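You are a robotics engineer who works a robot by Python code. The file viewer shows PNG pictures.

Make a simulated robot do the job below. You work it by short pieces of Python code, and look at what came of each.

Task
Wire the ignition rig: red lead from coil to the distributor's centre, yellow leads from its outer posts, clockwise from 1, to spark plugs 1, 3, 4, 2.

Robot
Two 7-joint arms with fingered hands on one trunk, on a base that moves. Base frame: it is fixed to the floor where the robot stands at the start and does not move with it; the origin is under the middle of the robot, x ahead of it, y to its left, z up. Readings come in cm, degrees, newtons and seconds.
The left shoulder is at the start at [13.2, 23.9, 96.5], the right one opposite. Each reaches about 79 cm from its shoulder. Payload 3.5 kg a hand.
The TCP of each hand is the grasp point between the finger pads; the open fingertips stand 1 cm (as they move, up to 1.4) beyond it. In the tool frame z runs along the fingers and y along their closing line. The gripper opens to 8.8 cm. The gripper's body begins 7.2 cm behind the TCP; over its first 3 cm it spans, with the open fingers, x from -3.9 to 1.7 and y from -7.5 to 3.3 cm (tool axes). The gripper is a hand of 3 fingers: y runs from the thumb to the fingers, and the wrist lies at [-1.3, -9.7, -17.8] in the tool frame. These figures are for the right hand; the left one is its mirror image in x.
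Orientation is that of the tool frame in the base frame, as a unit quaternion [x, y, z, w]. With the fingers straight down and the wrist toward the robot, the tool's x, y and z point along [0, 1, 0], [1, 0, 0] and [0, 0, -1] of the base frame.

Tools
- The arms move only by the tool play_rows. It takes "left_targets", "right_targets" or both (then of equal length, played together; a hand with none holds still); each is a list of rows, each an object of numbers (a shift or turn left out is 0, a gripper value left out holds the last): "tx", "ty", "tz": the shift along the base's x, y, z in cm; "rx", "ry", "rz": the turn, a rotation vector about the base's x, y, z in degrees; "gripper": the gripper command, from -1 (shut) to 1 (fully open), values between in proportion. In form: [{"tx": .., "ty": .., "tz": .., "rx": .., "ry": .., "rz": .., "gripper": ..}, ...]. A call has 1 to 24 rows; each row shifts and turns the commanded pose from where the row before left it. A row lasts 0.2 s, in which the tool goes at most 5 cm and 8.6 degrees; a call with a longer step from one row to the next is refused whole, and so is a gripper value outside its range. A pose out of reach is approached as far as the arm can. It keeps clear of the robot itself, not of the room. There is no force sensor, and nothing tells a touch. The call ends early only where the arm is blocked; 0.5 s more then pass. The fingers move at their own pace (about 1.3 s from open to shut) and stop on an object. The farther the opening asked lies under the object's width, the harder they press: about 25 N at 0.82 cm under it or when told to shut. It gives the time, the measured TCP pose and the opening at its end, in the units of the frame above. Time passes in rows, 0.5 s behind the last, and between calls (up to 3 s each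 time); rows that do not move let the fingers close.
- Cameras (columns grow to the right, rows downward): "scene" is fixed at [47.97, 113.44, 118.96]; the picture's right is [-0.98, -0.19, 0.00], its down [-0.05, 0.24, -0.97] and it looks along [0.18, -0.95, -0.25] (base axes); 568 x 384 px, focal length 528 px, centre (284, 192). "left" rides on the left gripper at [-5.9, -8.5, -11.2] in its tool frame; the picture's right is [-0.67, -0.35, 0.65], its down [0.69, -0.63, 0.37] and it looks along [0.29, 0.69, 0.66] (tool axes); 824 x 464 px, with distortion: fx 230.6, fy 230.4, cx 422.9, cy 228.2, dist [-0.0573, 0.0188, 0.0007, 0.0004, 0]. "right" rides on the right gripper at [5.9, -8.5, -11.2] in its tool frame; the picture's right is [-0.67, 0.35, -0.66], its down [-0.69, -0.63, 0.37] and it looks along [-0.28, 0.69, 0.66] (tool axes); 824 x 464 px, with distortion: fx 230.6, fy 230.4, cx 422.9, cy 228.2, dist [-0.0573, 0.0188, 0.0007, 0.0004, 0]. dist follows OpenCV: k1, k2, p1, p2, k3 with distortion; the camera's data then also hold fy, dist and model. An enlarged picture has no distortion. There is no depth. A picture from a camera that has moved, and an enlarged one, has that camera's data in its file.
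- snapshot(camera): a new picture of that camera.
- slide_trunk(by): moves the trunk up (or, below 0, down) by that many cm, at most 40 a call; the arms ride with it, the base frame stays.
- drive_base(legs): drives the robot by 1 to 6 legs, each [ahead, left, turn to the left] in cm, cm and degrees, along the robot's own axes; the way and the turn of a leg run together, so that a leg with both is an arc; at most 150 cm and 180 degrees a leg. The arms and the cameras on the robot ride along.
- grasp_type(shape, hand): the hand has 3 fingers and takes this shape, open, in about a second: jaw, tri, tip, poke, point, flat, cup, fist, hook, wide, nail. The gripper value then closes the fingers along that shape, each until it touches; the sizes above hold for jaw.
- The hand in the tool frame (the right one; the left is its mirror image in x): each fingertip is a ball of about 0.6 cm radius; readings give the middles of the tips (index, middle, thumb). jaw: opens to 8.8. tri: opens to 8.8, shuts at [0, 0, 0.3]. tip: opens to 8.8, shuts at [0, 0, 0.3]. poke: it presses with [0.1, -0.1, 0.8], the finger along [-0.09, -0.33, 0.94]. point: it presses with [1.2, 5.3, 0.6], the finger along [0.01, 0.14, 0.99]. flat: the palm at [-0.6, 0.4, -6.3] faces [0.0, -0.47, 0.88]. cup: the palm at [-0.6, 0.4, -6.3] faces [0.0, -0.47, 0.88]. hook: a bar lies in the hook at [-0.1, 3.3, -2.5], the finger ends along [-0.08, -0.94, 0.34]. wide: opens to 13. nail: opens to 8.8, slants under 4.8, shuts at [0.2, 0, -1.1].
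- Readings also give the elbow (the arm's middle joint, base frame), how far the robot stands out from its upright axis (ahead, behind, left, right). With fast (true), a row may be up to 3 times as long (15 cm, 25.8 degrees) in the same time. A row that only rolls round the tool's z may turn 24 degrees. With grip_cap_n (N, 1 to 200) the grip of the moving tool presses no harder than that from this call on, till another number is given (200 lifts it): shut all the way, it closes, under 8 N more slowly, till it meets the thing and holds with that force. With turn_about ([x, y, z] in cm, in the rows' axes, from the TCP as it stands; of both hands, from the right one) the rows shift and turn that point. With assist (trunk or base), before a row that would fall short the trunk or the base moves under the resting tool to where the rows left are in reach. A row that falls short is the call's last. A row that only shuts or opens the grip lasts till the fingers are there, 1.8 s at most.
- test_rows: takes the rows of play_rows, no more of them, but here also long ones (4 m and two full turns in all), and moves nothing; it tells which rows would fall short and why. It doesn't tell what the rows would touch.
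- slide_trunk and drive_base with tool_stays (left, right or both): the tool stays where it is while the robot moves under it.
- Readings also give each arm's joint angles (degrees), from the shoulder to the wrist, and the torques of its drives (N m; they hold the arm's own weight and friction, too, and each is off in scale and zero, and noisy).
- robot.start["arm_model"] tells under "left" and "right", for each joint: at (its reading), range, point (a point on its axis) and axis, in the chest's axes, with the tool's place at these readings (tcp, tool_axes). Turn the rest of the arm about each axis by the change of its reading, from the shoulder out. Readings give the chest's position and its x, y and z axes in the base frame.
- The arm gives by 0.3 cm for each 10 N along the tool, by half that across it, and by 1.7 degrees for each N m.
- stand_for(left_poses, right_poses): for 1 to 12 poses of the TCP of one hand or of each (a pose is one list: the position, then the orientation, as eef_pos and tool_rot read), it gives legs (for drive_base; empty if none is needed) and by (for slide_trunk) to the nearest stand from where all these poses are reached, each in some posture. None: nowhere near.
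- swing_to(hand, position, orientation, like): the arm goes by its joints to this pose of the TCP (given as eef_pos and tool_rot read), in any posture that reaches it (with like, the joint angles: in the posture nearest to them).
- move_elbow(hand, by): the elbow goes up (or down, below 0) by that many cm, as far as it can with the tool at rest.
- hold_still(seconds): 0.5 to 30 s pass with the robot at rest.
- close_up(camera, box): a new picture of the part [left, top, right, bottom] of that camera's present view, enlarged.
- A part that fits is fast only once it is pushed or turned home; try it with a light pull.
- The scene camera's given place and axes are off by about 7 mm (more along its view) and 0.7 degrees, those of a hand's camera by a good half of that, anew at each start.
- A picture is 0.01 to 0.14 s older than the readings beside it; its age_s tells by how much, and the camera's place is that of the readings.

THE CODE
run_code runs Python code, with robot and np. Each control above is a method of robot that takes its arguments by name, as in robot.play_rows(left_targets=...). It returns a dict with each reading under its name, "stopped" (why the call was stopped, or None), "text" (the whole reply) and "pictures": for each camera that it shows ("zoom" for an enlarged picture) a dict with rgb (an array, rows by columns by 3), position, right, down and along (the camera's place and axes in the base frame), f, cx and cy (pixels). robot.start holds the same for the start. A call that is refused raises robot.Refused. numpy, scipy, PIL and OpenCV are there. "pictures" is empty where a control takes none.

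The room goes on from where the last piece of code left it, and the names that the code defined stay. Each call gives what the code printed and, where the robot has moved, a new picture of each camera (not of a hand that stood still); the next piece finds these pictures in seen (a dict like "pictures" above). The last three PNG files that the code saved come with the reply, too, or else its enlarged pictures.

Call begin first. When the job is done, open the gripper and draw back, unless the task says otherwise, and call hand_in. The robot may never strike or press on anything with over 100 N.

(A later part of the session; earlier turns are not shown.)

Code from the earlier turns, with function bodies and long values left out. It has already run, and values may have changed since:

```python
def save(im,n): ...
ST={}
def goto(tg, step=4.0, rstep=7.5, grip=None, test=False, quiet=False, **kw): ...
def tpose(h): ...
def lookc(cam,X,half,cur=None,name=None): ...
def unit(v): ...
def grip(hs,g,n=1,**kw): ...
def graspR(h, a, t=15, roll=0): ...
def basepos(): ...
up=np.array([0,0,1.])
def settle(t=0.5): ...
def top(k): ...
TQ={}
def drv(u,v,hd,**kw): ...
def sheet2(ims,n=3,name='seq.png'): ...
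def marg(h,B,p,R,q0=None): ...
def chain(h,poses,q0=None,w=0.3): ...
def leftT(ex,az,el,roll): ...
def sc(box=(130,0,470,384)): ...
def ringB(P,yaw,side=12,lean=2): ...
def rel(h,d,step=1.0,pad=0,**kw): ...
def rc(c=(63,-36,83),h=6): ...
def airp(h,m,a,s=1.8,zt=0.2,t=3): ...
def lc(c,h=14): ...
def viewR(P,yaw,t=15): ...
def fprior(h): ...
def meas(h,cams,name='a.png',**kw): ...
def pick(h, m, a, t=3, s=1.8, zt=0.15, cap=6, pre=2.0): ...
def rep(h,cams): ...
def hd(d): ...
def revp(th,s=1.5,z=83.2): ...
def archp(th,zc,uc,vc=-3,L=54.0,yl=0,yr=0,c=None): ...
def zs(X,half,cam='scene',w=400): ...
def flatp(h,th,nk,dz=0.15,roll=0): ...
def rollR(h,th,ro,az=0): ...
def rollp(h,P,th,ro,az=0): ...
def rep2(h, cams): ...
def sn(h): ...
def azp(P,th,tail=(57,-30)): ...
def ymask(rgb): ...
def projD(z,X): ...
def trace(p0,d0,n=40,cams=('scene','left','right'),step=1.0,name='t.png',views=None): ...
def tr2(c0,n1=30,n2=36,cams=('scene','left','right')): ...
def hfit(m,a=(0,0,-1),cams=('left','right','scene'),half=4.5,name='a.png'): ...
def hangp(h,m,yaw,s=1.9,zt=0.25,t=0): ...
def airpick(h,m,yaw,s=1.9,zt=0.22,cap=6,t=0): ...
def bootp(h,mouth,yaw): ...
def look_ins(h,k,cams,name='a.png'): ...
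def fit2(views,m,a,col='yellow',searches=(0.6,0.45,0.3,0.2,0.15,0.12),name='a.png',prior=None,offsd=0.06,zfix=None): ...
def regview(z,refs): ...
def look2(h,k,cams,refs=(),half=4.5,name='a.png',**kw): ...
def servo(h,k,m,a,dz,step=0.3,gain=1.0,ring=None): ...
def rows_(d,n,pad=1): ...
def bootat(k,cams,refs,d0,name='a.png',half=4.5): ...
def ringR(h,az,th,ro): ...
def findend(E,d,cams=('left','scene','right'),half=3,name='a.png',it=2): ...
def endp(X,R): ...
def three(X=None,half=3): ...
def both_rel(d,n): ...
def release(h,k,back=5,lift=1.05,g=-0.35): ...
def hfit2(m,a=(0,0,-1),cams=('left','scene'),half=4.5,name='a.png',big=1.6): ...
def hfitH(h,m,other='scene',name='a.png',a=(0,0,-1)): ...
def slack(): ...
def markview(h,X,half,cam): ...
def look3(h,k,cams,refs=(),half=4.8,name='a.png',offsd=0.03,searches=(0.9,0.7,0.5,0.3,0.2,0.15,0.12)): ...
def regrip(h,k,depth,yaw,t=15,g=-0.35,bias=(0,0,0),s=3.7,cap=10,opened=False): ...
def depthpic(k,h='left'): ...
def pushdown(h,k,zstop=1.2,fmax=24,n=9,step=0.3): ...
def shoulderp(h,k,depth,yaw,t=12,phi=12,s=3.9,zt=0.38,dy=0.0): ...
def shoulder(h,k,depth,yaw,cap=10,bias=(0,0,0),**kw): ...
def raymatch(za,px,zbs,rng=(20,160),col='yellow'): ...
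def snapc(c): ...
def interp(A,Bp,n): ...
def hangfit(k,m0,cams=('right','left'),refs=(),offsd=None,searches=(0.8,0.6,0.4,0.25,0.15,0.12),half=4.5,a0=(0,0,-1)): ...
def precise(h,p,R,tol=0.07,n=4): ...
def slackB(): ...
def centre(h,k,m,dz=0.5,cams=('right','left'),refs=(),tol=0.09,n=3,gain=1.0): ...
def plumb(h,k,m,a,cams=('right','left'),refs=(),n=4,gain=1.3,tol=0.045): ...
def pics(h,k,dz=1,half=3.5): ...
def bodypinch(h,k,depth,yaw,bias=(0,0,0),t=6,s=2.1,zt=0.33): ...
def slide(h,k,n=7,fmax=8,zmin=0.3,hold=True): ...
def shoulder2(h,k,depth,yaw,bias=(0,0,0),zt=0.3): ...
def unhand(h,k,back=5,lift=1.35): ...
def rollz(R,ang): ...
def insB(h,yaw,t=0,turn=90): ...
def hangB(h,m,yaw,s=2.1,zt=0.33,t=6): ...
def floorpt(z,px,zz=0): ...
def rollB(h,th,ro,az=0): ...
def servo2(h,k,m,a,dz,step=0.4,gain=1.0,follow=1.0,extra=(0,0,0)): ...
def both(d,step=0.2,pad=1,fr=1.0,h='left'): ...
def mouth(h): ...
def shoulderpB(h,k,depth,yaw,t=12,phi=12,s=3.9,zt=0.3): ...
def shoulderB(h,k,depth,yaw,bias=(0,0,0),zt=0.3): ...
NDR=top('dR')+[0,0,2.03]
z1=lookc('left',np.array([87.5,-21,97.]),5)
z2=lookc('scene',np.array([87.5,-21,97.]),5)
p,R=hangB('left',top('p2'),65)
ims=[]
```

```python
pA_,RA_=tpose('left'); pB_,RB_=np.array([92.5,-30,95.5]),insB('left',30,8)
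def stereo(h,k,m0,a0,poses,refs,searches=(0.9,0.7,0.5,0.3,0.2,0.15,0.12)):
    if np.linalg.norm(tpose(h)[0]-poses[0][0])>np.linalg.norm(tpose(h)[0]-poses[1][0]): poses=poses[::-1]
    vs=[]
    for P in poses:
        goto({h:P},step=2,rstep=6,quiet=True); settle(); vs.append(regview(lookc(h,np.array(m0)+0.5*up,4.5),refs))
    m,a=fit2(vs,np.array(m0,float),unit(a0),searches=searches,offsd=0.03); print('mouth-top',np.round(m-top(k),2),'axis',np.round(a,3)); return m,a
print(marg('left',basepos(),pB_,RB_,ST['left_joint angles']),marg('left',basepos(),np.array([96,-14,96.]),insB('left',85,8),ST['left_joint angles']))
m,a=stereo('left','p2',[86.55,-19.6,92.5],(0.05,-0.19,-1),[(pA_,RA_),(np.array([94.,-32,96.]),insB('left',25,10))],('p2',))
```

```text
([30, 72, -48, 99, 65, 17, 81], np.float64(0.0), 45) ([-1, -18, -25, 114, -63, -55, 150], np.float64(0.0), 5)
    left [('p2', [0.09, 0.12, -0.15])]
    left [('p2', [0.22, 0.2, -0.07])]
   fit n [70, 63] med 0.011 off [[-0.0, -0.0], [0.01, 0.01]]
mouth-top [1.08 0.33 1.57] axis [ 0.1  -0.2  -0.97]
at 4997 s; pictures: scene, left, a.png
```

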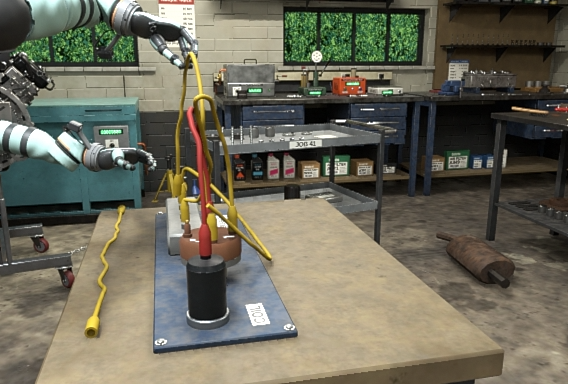

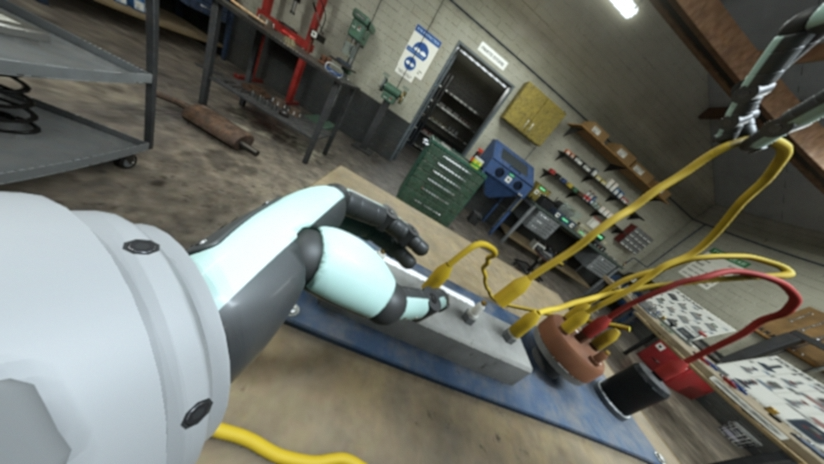

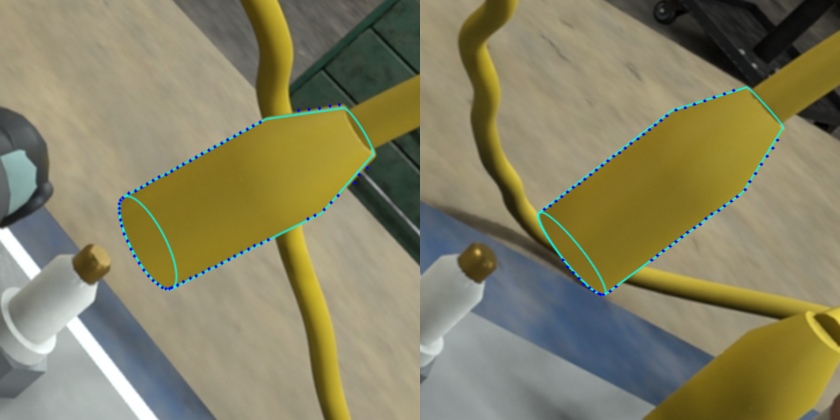

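```python
SP=[(pA_,RA_),(np.array([94.,-32,96.]),insB('left',25,10))]
for i in range(3):
    d=top('p2')+[0,0,0.5]-m
    if i>0 and np.abs(d[:2]).max()<0.1: break
    rel('right',d,step=0.2,pad=2); robot.hold_still(seconds=1)
    m,a=stereo('left','p2',top('p2')+[0,0,0.5],a,SP,('p2',))
```

```text
left [('p2', [0.16, 0.16, -0.05])]
    left []
   fit n [68, 67] med 0.010 off [[0.04, -0.12], [-0.11, 0.05]]
mouth-top [0.02 0.15 0.38] axis [ 0.1  -0.2  -0.97]
    left []
    left [('p2', [0.14, 0.17, 0.0])]
   fit n [67, 67] med 0.009 off [[0.01, 0.0], [0.0, 0.01]]
mouth-top [-0.06 -0.09  0.56] axis [ 0.1  -0.21 -0.97]
at 5010 s; pictures: scene, right, left, a.png
```

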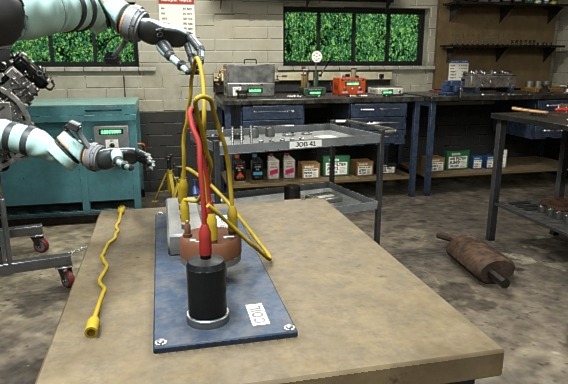

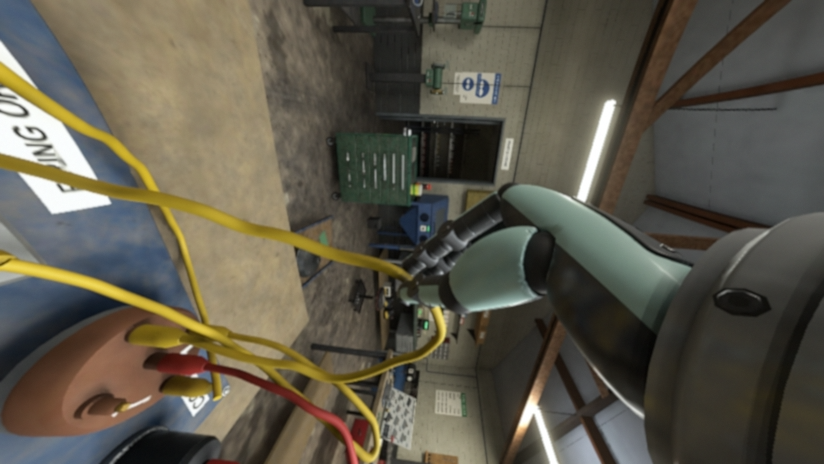

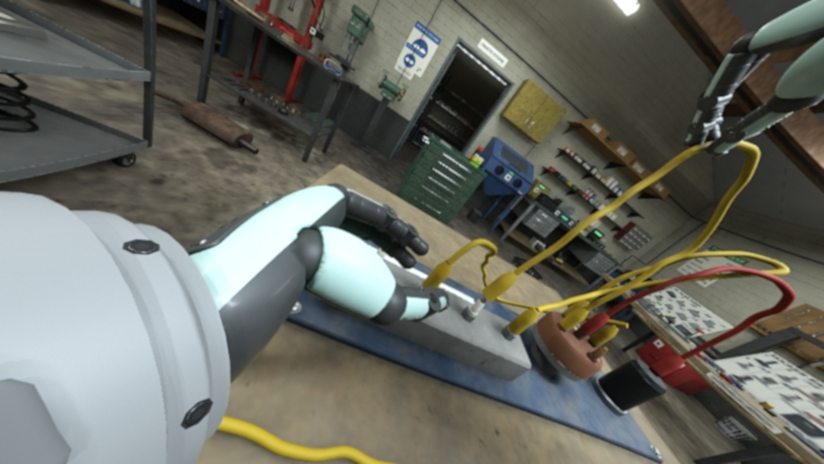

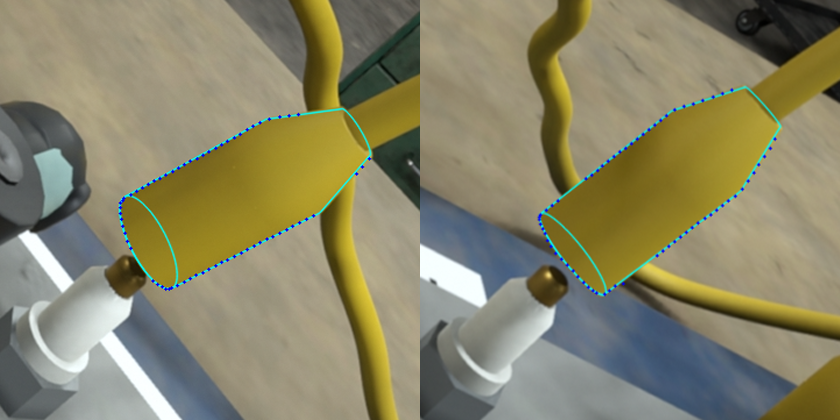

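```python
rel('right',[0.08,0.04,-0.9],step=0.15,pad=2)
ims=[]; zs(top('p2')+1*up,3.5,'left')
rel('right',[0.1,-0.2,-0.5],step=0.15,pad=3); zs(top('p2')+1*up,3.5,'left')
rel('right',[0.7,-1.5,0.15],step=0.15,pad=3); zs(top('p2')+1*up,3.5,'left')
sheet2(ims,3)
m,a=stereo('left','p2',top('p2')-0.8*up,(0.05,-0.1,-1),SP,('p4',))
```

```text
left []
    left []
   fit n [70, 81] med 0.014 off [[0.14, 0.31], [-0.01, -0.03]]
mouth-top [ 0.04  0.07 -0.88] axis [ 0.04 -0.12 -0.99]
at 5020 s; pictures: scene, right, left, seq.png, a.png
```

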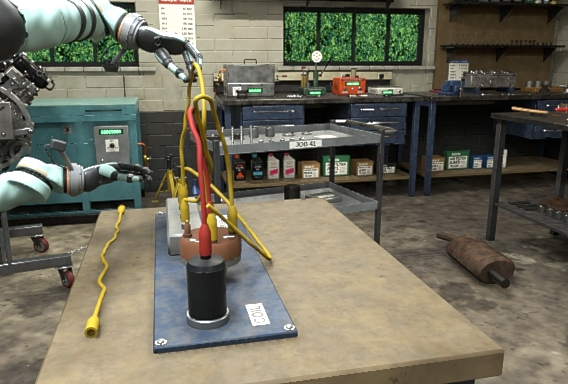

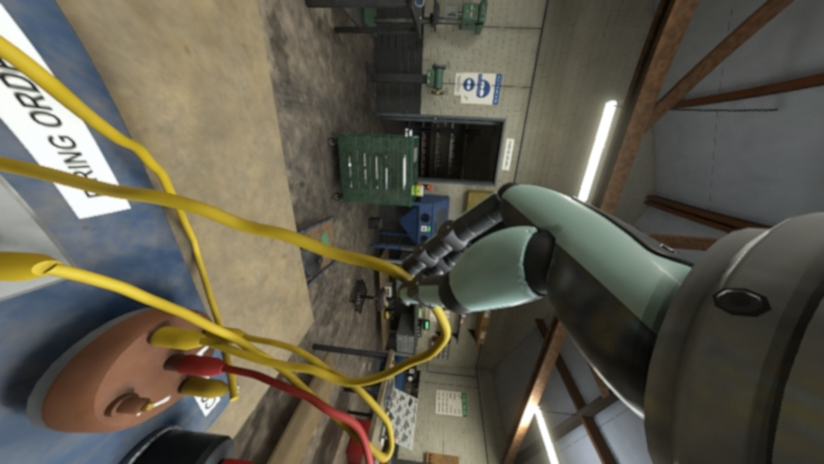

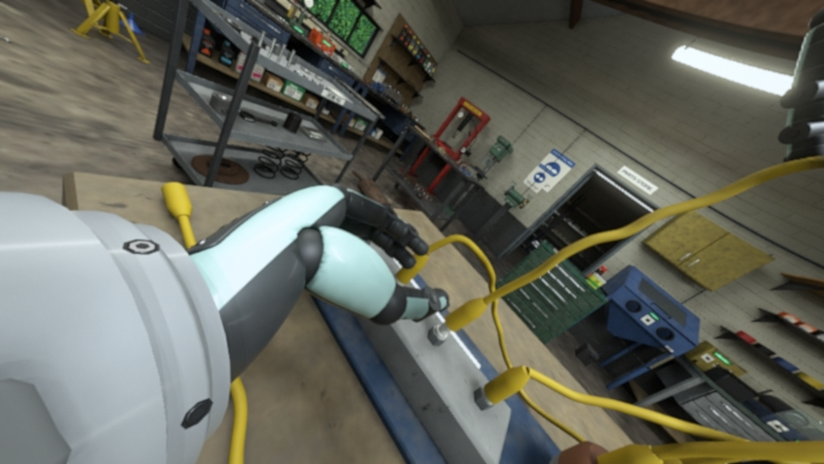

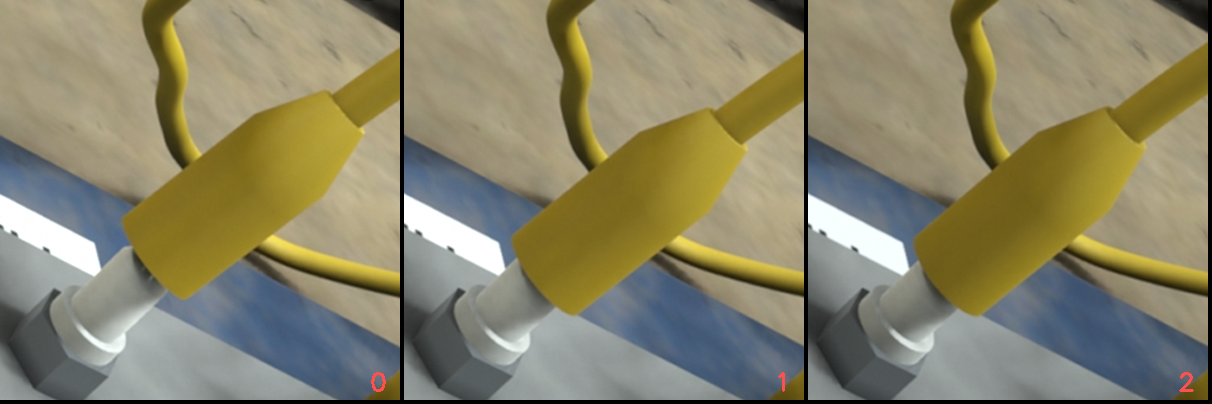

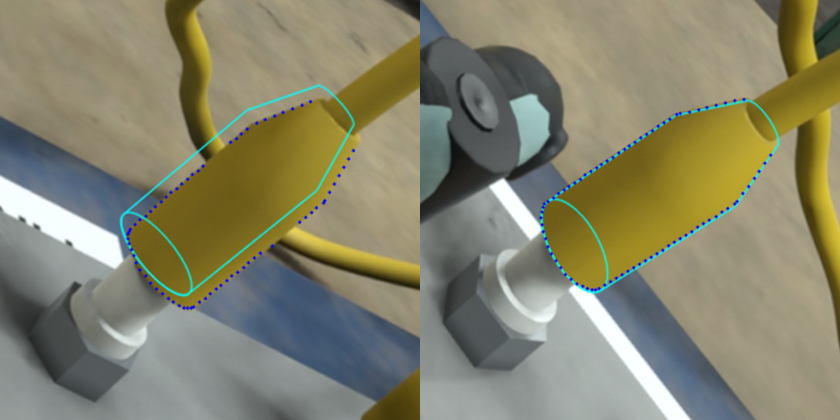

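```python
rel('right',[0.6,-1.9,0.1],step=0.15,pad=4); print(np.linalg.norm(tpose('right')[0]-NDR).round(1))
z=lookc('left',top('p2'),4.5); m,a=fit2([z],m,a*[0.4,0.4,1],searches=(0.5,0.3,0.2,0.15,0.12),offsd=0.01,name='b.png'); print(np.round(m-top('p2'),2),np.round(a,2))
mm=top('p2')+[0.05,0.08,-0.88]
p,R=hangB('left',mm,66,s=2.1,zt=0.34,t=5)
goto({'left':(p-5*R[:,2],R)},step=0.8,quiet=True); goto({'left':(p-1.2*R[:,2],R)},step=0.5,quiet=True); settle()
ims=[]; markview('left',top('p2')+up,3.5,'left'); zs(top('p2')+up,3.5,'scene'); zs(top('p3')+up,5,'left'); sheet2(ims,3)
m,a=fit2([lookc('left',top('p2'),4.5),z],m,a,searches=(0.5,0.3,0.2,0.15,0.12),offsd=[0.01,0.08]); print(np.round(m-top('p2'),2),np.round(a,2))
```

```text
23.2
   fit n [80] med 0.007 off [[0.0, 0.0]]
[-0.11  0.05 -0.98] [ 0.07 -0.12 -0.99]
   fit n [43, 82] med 0.008 off [[-0.0, 0.0], [0.02, -0.02]]
[-0.15  0.06 -1.01] [ 0.04 -0.12 -0.99]
at 5028 s; pictures: scene, left, b.png, seq.png, a.png
```

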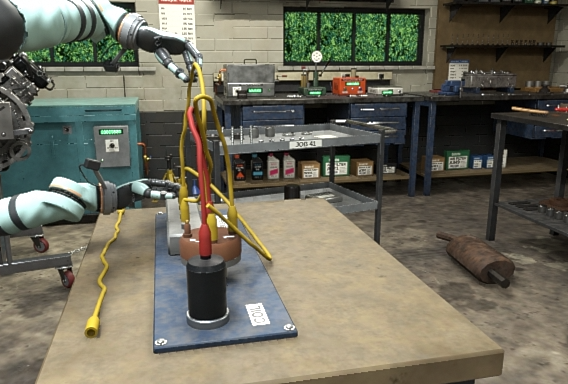

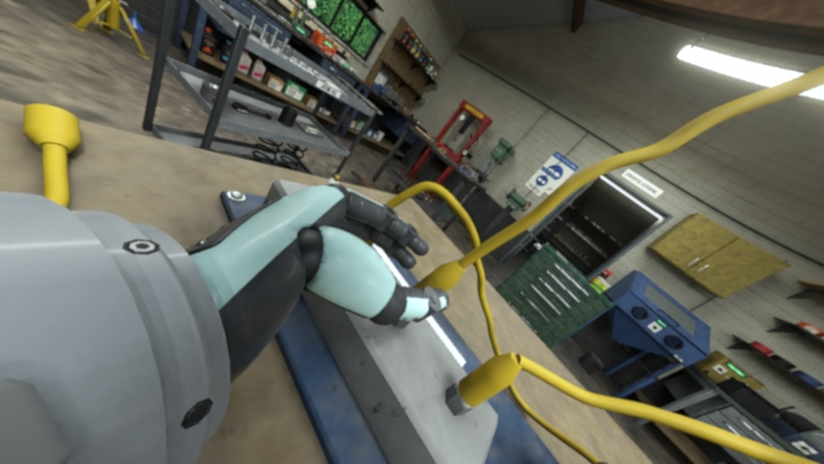

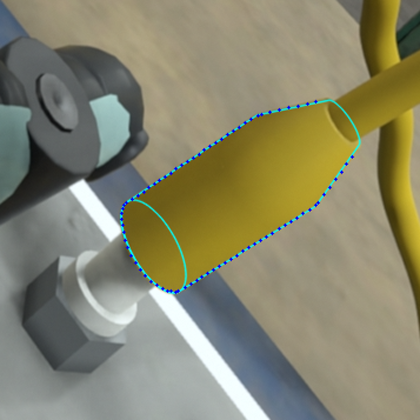

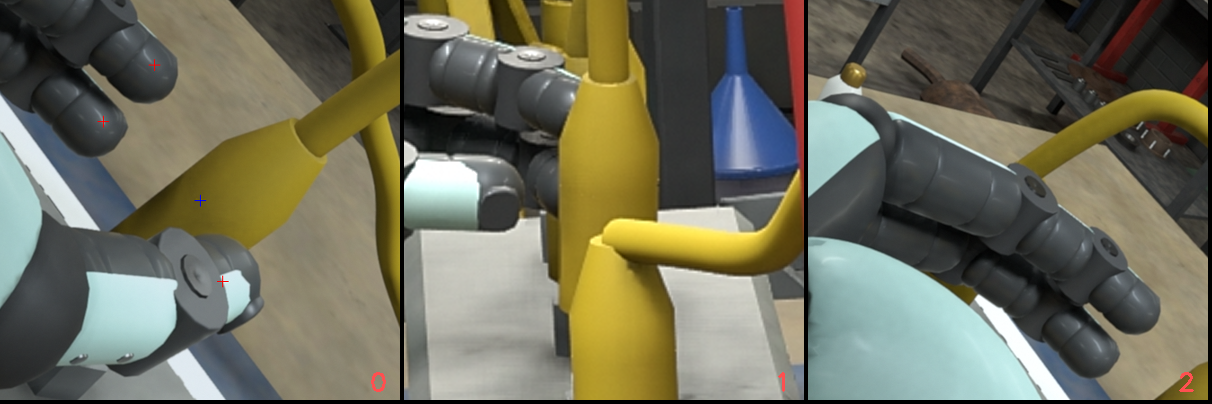

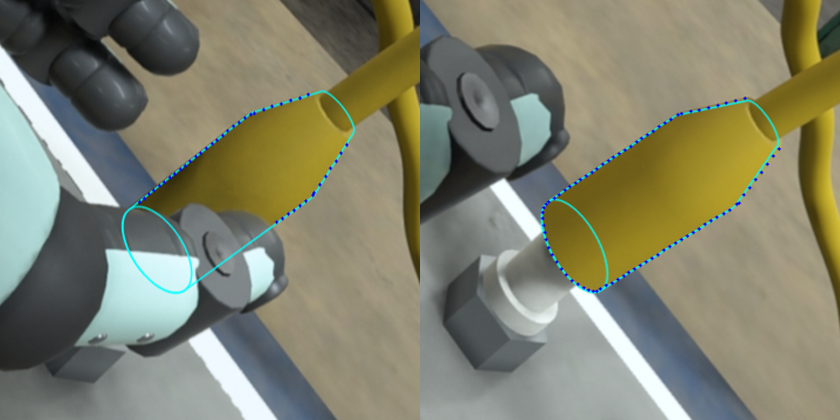

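```python
mm=top('p2')+[0.03,0.08,-0.92]; lean=np.array([-0.03,0.22,0])
p,R=hangB('left',mm,66,s=2.1,zt=0.34,t=5)
precise('left',p+lean,R)
grip('left',-0.5,1,grip_cap_n=6); grip('left',-1,3); print(ST['left_fingertips'])
rel('left',-1.2*lean,step=0.1,pad=3); TQ['left']=np.array(ST['left_joint torques']); print(tpose('left')[0]-top('p2'))
ims=[]; markview('left',top('p2')+up,3.5,'left'); zs(top('p2')+up,3.5,'scene'); sheet2(ims,2)
m,a=fit2([lookc('left',top('p2'),4.5)],mm,unit([0,-0.04,-1]),searches=(0.5,0.3,0.2,0.15,0.12),offsd=0.01,prior=fprior('left')); print(np.round(m-top('p2'),2),np.round(a,2))
```

```text
err [-0.03  0.1  -0.  ]
[[-0.52, 1.18, 0.39], [0.96, 1.42, 0.45], [-0.05, -1.32, 0.32]]
[0.26 0.01 1.2 ]
   fit n [36] med 0.011 off [[-0.0, -0.0]]
[ 0.23  0.09 -0.9 ] [ 0.07 -0.02 -1.  ]
at 5036 s; pictures: scene, left, seq.png, a.png
```

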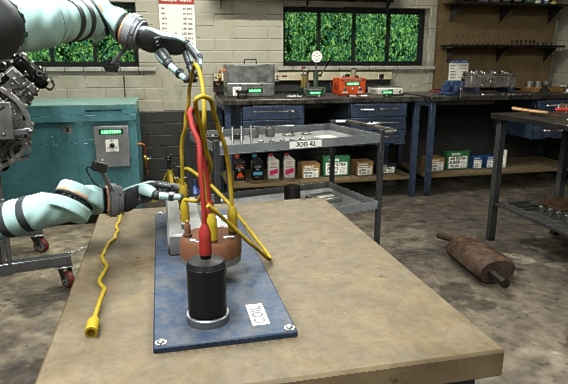

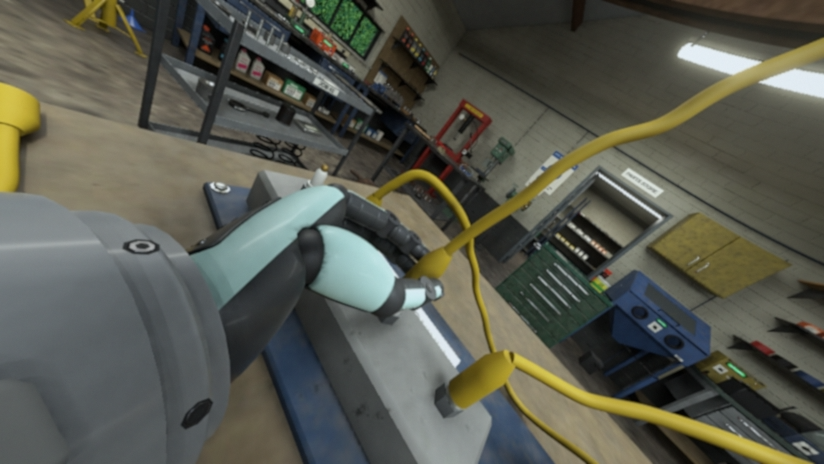

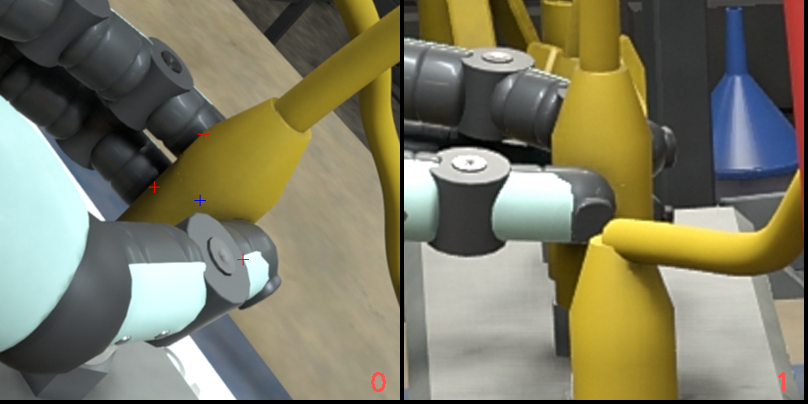

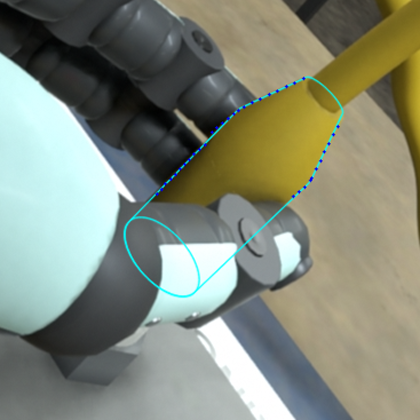

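```python
rel('left',[-0.06,-0.02,0],step=0.1,pad=2)
slide('left','p2',n=6,fmax=7.5,zmin=0.35)
ims=[]; markview('left',top('p2')+up,3.5,'left'); zs(top('p2')+up,3.5,'scene'); sheet2(ims,2)
m,a=fit2([lookc('left',top('p2')-0.5*up,4.5)],mm-0.55*up,-up,searches=(0.5,0.3,0.2,0.15,0.12),offsd=0.01,prior=fprior('left')); print(np.round(m-top('p2'),2),np.round(a,2))
```

```text
[0.28 0.01 1.02] [-0.9  0.2 -2. ] [[-0.43, 1.2, 0.29], [1.09, 1.27, 0.47], [-0.02, -1.34, 0.28]]
[0.12 0.08 0.87] [-1.   0.6 -3.5] [[-0.48, 1.2, 0.24], [1.04, 1.16, 0.4], [-0.02, -1.34, 0.28]]
[ 0.22 -0.04  0.64] [-0.4 -0.1 -5.1] [[-0.54, 1.1, 0.25], [1.04, 1.16, 0.4], [-0.08, -1.35, 0.3]]
[ 0.31 -0.14  0.43] [ 1.9 -1.4 -3.2] [[-0.54, 1.1, 0.25], [1.04, 1.16, 0.4], [0.03, -1.31, 0.28]]
[ 0.23 -0.07  0.22] [ 0.4  0.3 -5.3] [[-0.54, 1.1, 0.25], [0.93, 1.16, 0.38], [-0.14, -1.37, 0.34]]
   fit n [39] med 0.010 off [[-0.0, -0.0]]
[-0.02  0.14 -1.51] [ 0.04  0.02 -1.  ]
at 5042 s; pictures: scene, right, left, seq.png, a.png
```

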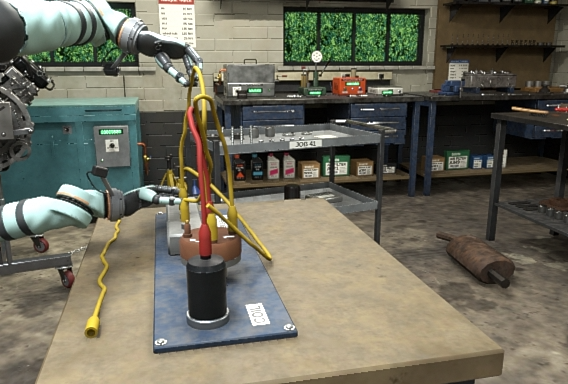

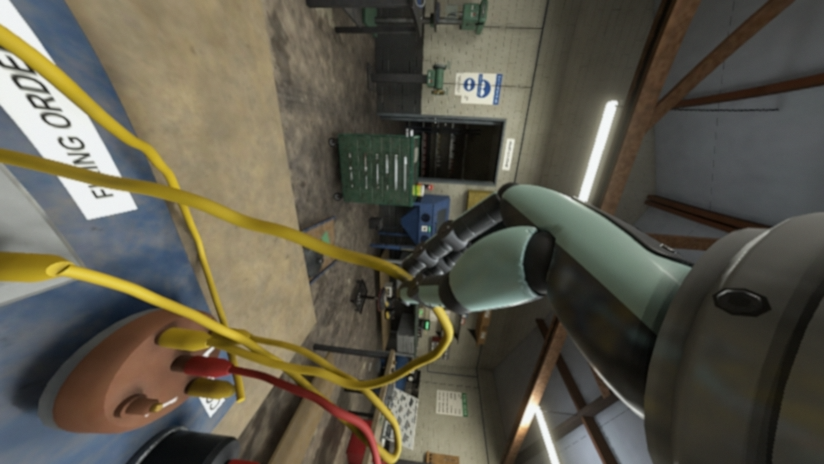

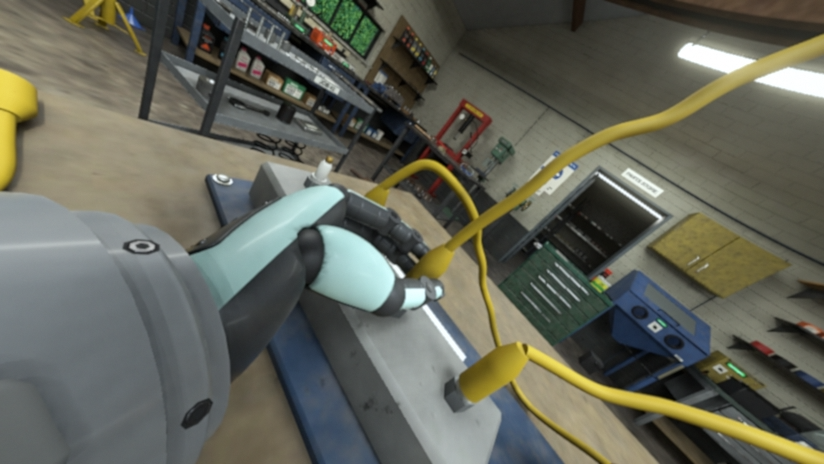

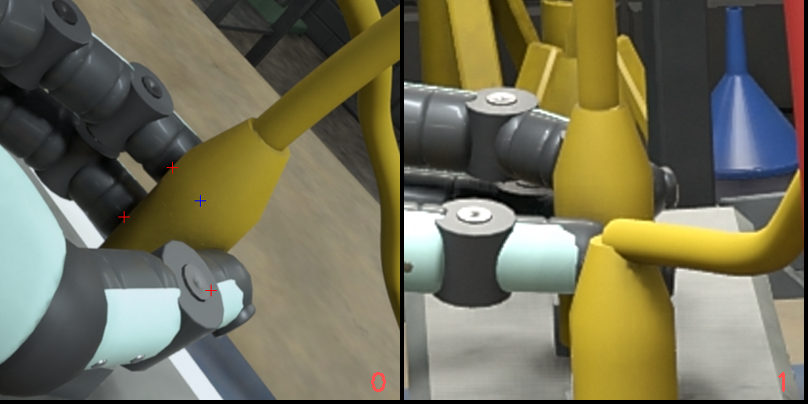

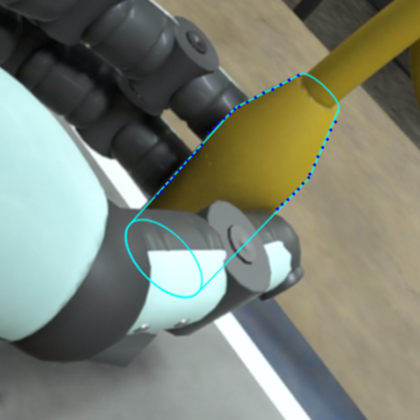

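```python
shoulderB('left','p2',1.55,66,bias=(0.0,0.08,0))
ims=[]; markview('left',top('p2')+up,3.5,'left'); zs(top('p2')+up,3.5,'scene')
tp=np.array(ST['left_fingertips'])
if tp[0,1]-tp[2,1]>1.45:
    rel('right',[0,0,-0.6],step=0.2)
    pushdown('left','p2',zstop=1.05,fmax=17,n=7)
    markview('left',top('p2')+up,3.5,'left'); zs(top('p2')+up,3.5,'scene')
sheet2(ims,2)
```

```text
err [ 0.03 -0.   -0.04]
[ 0.33 -0.02  2.17] [[-0.5, 0.71, 0.31], [1.02, 1.41, 0.38], [-0.05, -0.97, 0.3]]
[ 0.32 -0.04  2.16] [ 1.9  1.8 -5.5] [[-0.4, 0.72, 0.38], [1.02, 1.41, 0.38], [-0.05, -1.1, 0.29]]
[ 0.27 -0.1   1.85] [ 2.2  1.7 -8.7] [[-0.48, 0.68, 0.39], [0.97, 1.31, 0.34], [-0.05, -1.1, 0.29]]
[ 0.25 -0.06  1.76] [  4.4   2.1 -12.4] [[-0.48, 0.68, 0.39], [0.93, 1.3, 0.46], [-0.23, -1.15, 0.26]]
[ 0.42 -0.05  1.44] [  4.5   3.6 -10.2] [[-0.41, 0.82, 0.42], [0.93, 1.3, 0.46], [-0.23, -1.15, 0.26]]
[ 0.29 -0.11  1.31] [  4.9   2.3 -13.8] [[-0.58, 0.7, 0.4], [0.93, 1.3, 0.46], [-0.23, -1.15, 0.26]]
[ 0.38 -0.07  1.25] [  5.1   4.  -18.2] [[-0.45, 0.82, 0.43], [0.93, 1.3, 0.46], [-0.3, -1.15, 0.23]]
at 5056 s; pictures: scene, right, left, seq.png
```

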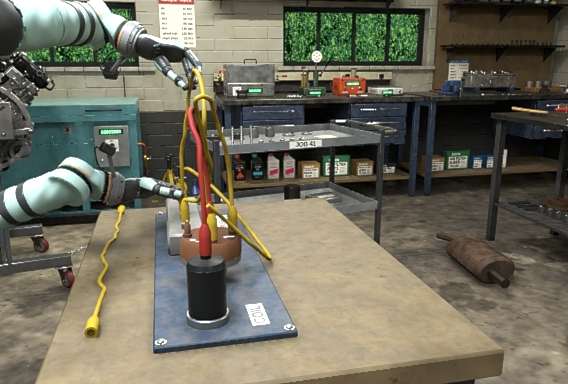

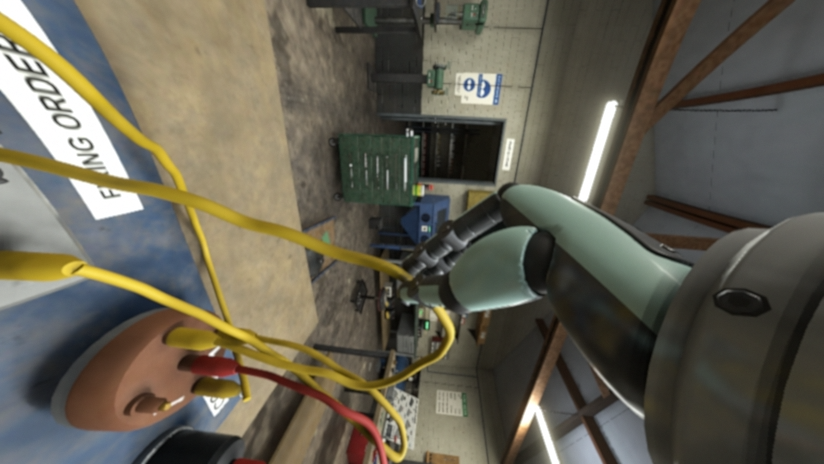

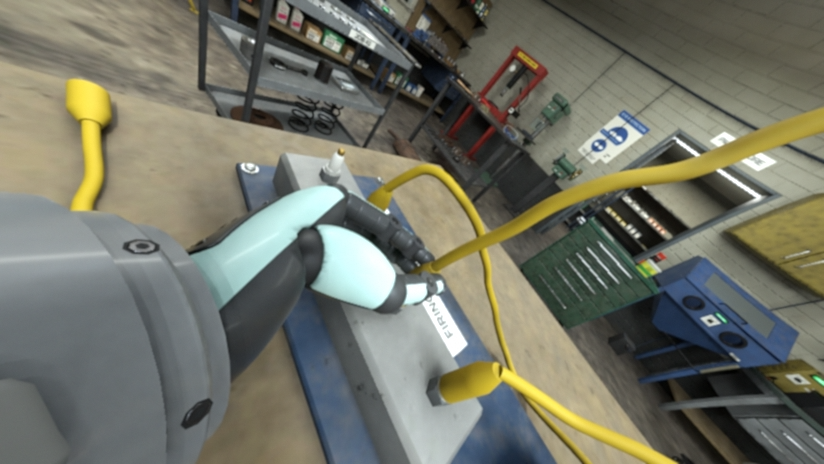

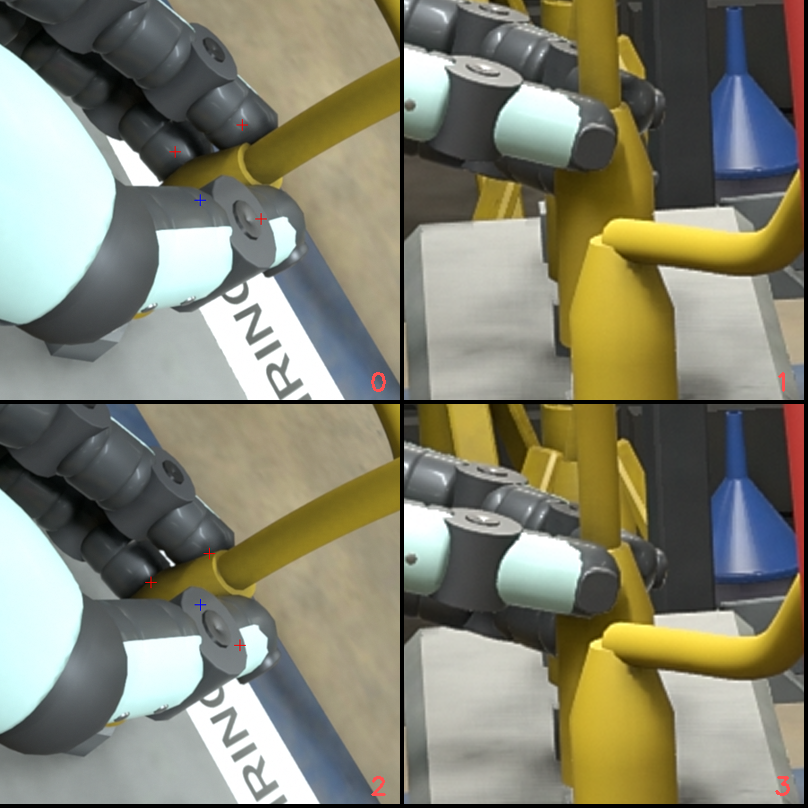

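```python
unhand('left','p2',back=8,lift=1.35)
m,a=fit2([lookc('left',top('p2')-1.5*up,4.5)],top('p2')-2.2*up,-up,searches=(0.5,0.3,0.2,0.15,0.12),offsd=0.01); print(np.round(m-top('p2'),2),np.round(a,2))
NP2=top('p2')+[0,0,2.03]
pH=tpose('right')[0]; print(pH,np.linalg.norm(pH-NP2))
goto({'right':(np.array([83,-17,113.8]),rollB('right',-35,20,5))},step=0.5,rstep=2); pH=tpose('right')[0]; print(np.linalg.norm(pH-NP2),np.linalg.norm(pH-NDR))
ims=[]; zs([84,-12,106],15,'scene'); zs([84,-12,106],15,'left')
for g in (-0.88,-0.7,-0.4,0.0): grip('right',g,2)
robot.hold_still(seconds=1); zs([84,-12,106],15,'scene'); zs([84,-12,106],15,'left'); sn('right'); sheet2(ims,3)
```

```text
[ 0.34 -0.16  1.56] [-0.6  1.7  5.5]
   fit n [80] med 0.017 off [[0.0, 0.0]]
[-0.32  0.07 -2.3 ] [ 0.08 -0.01 -1.  ]
[ 83.38 -13.46 114.08] 22.3383324315883
!! ["right hand out of reach, approached as far as the arm can: row 1 (row 1: the arm would meet the robot's body; short by 0.4 cm and 1.0 degrees)"]
STOPPED short
right at [ 83.28 -13.57 114.13] err [0.28 3.43 0.33] rot err 9.46 q [ 113.   -6.  -73.   35.   68. -113.   76.] elb [111.   6. 123.] w 0.04
22.36422062295162 21.92380875383414
at 5068 s; pictures: scene, right, left, a.png, seq.png
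```

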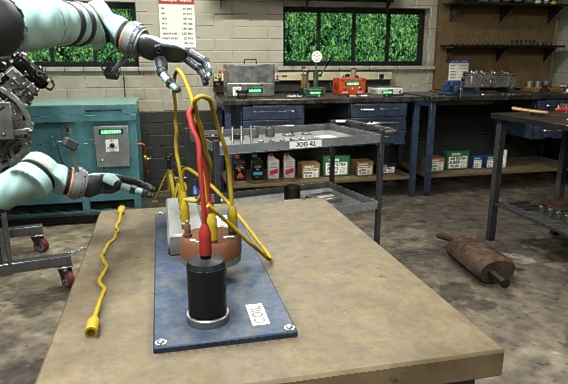

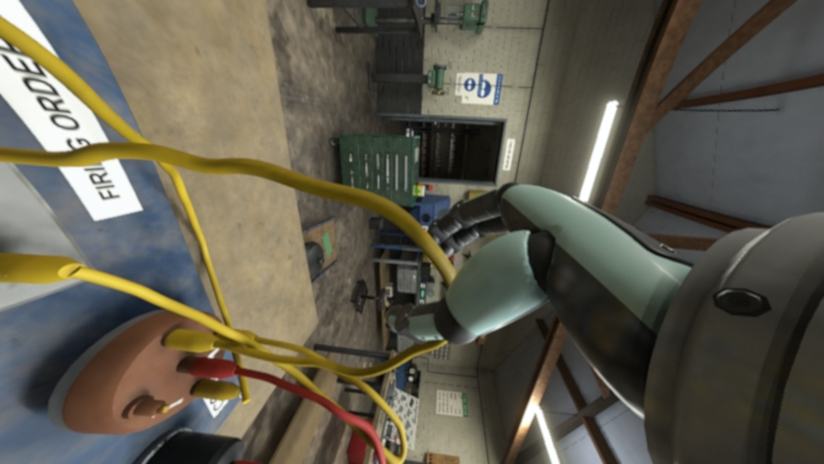

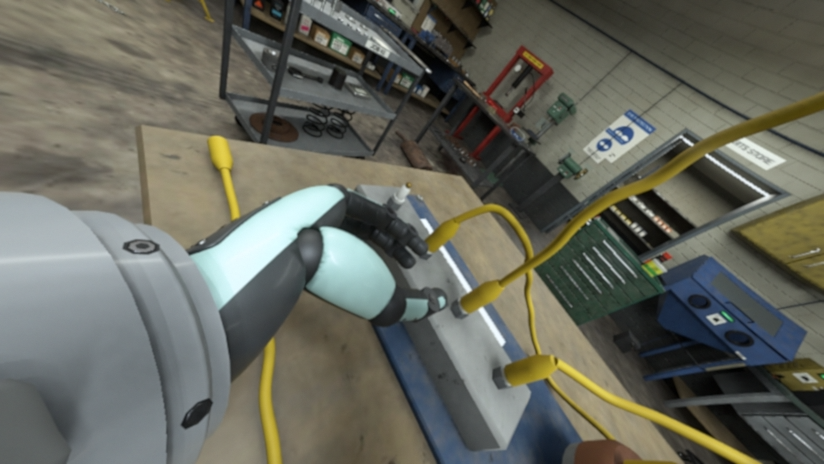

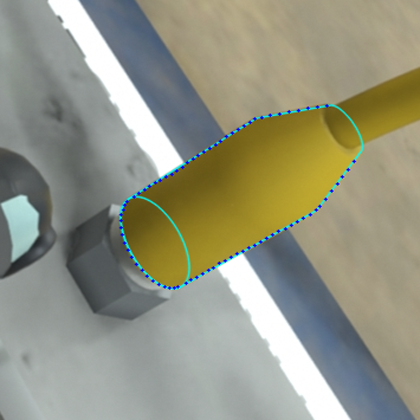

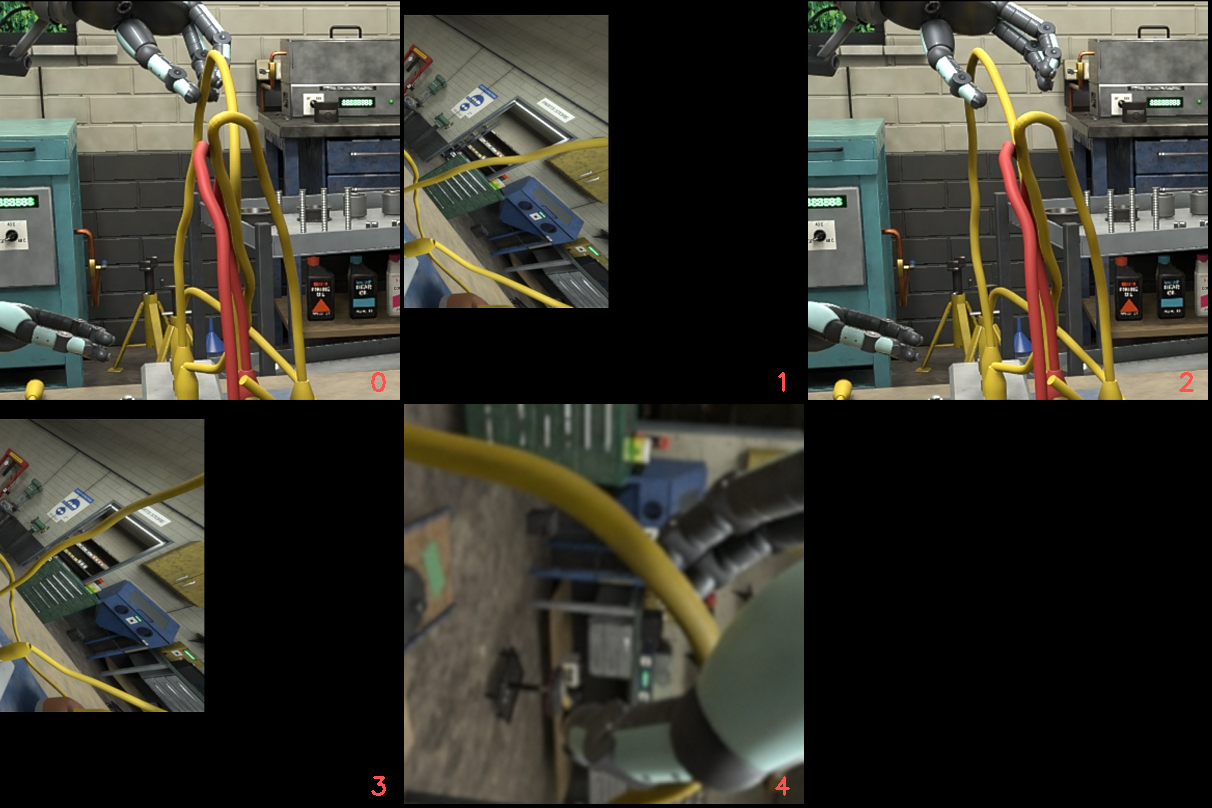

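```python
ims=[]
for d in ([2,1,1],[2,1,1.5],[2,1,2]):
    r=rel('right',d,step=0.5,pad=3); zs([86,-12,106],15,'scene'); sn('right')
sheet2(ims,3); print(tpose('right')[0],np.round(ST['right_joint angles']))
```

```text
[ 89.48 -10.53 118.54] [ 116.    8.  -73.   66.   94. -142.  102.]
at 5074 s; pictures: scene, right, seq.png
```

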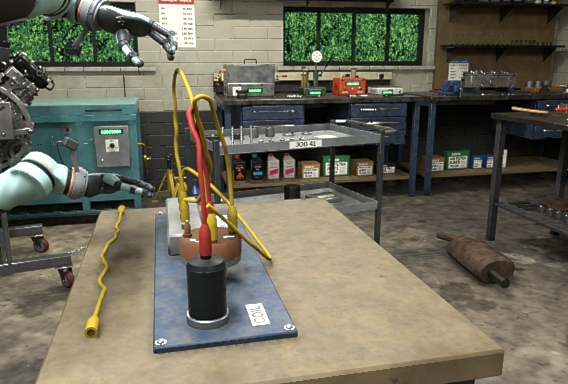

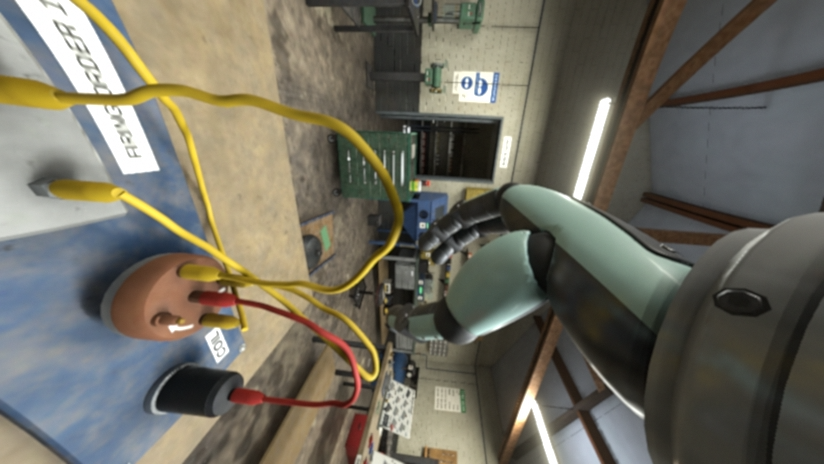

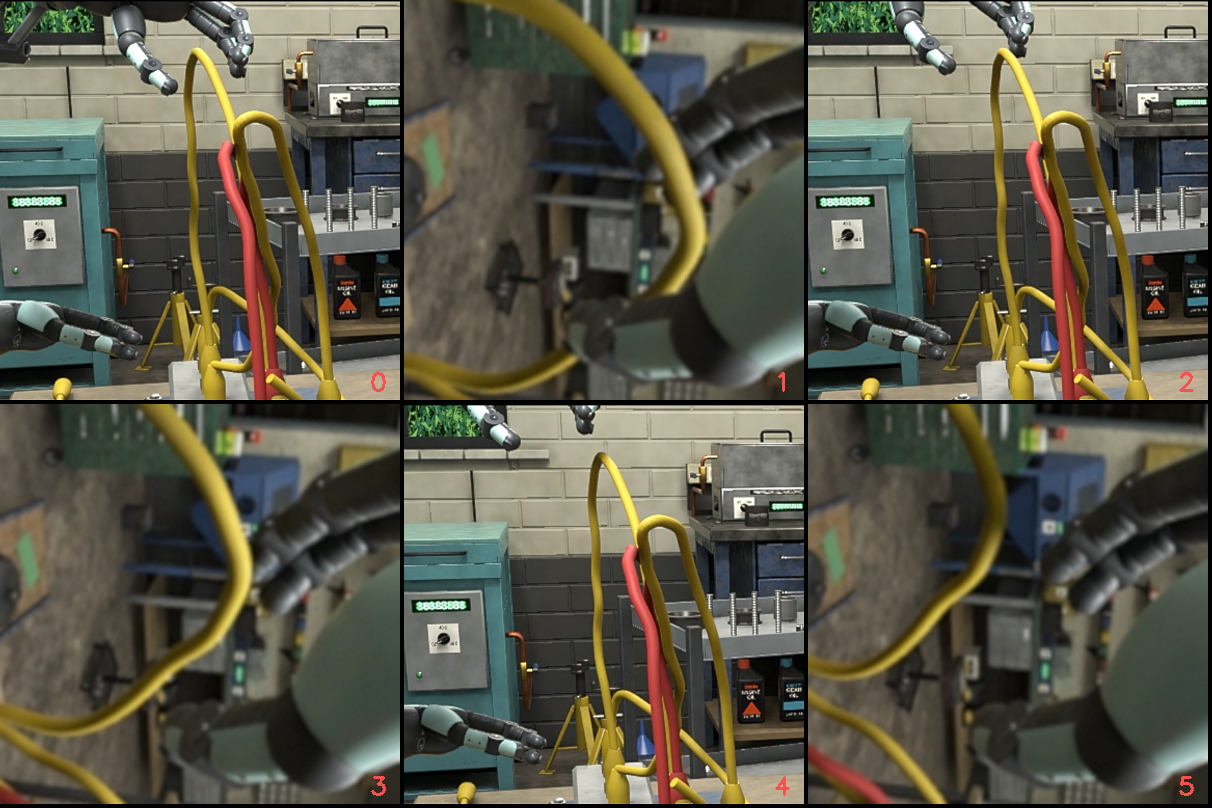

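```python
goto({'right':(np.array([94,4,122.]),rollB('right',10,25,5))},step=2,rstep=5)
p,R=tpose('left'); goto({'left':(np.array([97,-26,101.]),insB('left',35,10))},step=2)
drv(158.5,-31,180)
print(tpose('left')[0], tpose('right')[0])
chain('left',[(np.array([104,-44,102.]),insB('left',15,5,45)),(np.array([99.5,-46,90.]),graspR('left',[0,-1,0],0))])
```

```text
right at [ 94.11   3.97 121.93] err [ 0.11 -0.03 -0.07] rot err 0.66 q [ 104.   57.  -59.  126.   94. -119.  137.] elb [106.  37. 129.] w 4.09
left at [ 97.15 -25.87 101.11] err [0.15 0.13 0.11] rot err 0.13 q [  8.  60. -13. 123.  30. -21. 123.] elb [142. -46. 101.] w 2.7
base [ 157.5  -30.7 -181.2] None
[107.58 -52.6  101.15] [109.79 -22.69 122.11]
[104. -44. 102.] [41, 47, -21, 118, 68, -87, 106] 0.0 m 26
[100. -46.  90.] [61, 47, -55, 96, 64, -87, 86] 0.0 m 48
at 5081 s; pictures: scene, right, left
```

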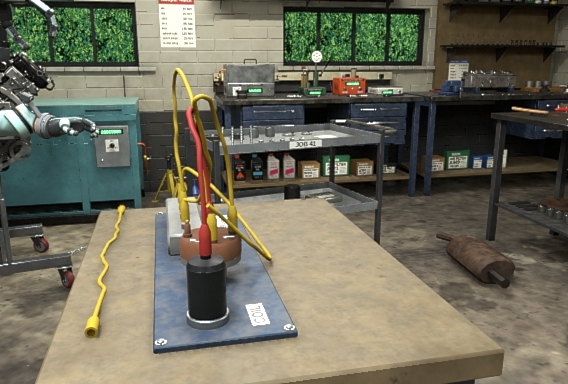

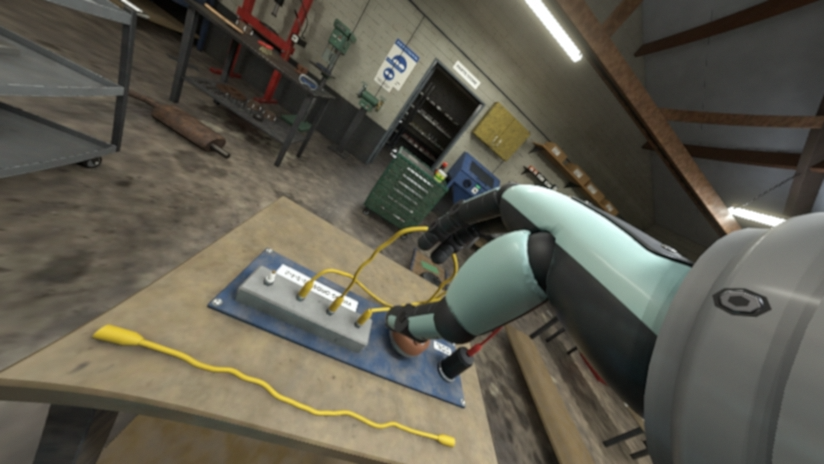

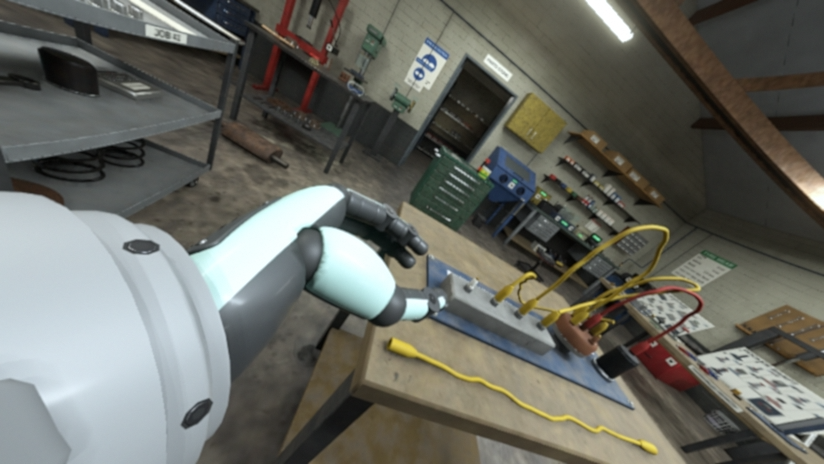

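```python
import inspect
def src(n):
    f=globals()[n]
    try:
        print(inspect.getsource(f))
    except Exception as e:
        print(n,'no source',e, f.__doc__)
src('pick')
print(tpose('left'),tpose('right'),basepos())
```

```text
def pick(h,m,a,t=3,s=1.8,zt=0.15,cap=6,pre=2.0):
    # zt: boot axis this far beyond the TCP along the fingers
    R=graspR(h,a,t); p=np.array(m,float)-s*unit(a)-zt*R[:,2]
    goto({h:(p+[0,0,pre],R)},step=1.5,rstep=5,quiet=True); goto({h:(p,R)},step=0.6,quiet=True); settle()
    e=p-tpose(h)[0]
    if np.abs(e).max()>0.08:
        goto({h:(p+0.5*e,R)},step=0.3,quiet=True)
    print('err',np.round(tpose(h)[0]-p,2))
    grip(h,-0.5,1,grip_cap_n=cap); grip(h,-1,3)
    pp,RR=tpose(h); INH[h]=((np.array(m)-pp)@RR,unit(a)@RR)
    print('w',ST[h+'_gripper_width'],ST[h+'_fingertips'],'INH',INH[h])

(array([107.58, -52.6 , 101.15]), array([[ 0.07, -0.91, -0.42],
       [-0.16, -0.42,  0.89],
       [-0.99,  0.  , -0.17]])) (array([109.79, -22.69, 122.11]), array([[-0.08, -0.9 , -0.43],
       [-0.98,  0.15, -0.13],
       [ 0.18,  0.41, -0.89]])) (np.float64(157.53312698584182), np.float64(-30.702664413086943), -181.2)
at 5081 s; pictures: none, as the robot has not moved
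```

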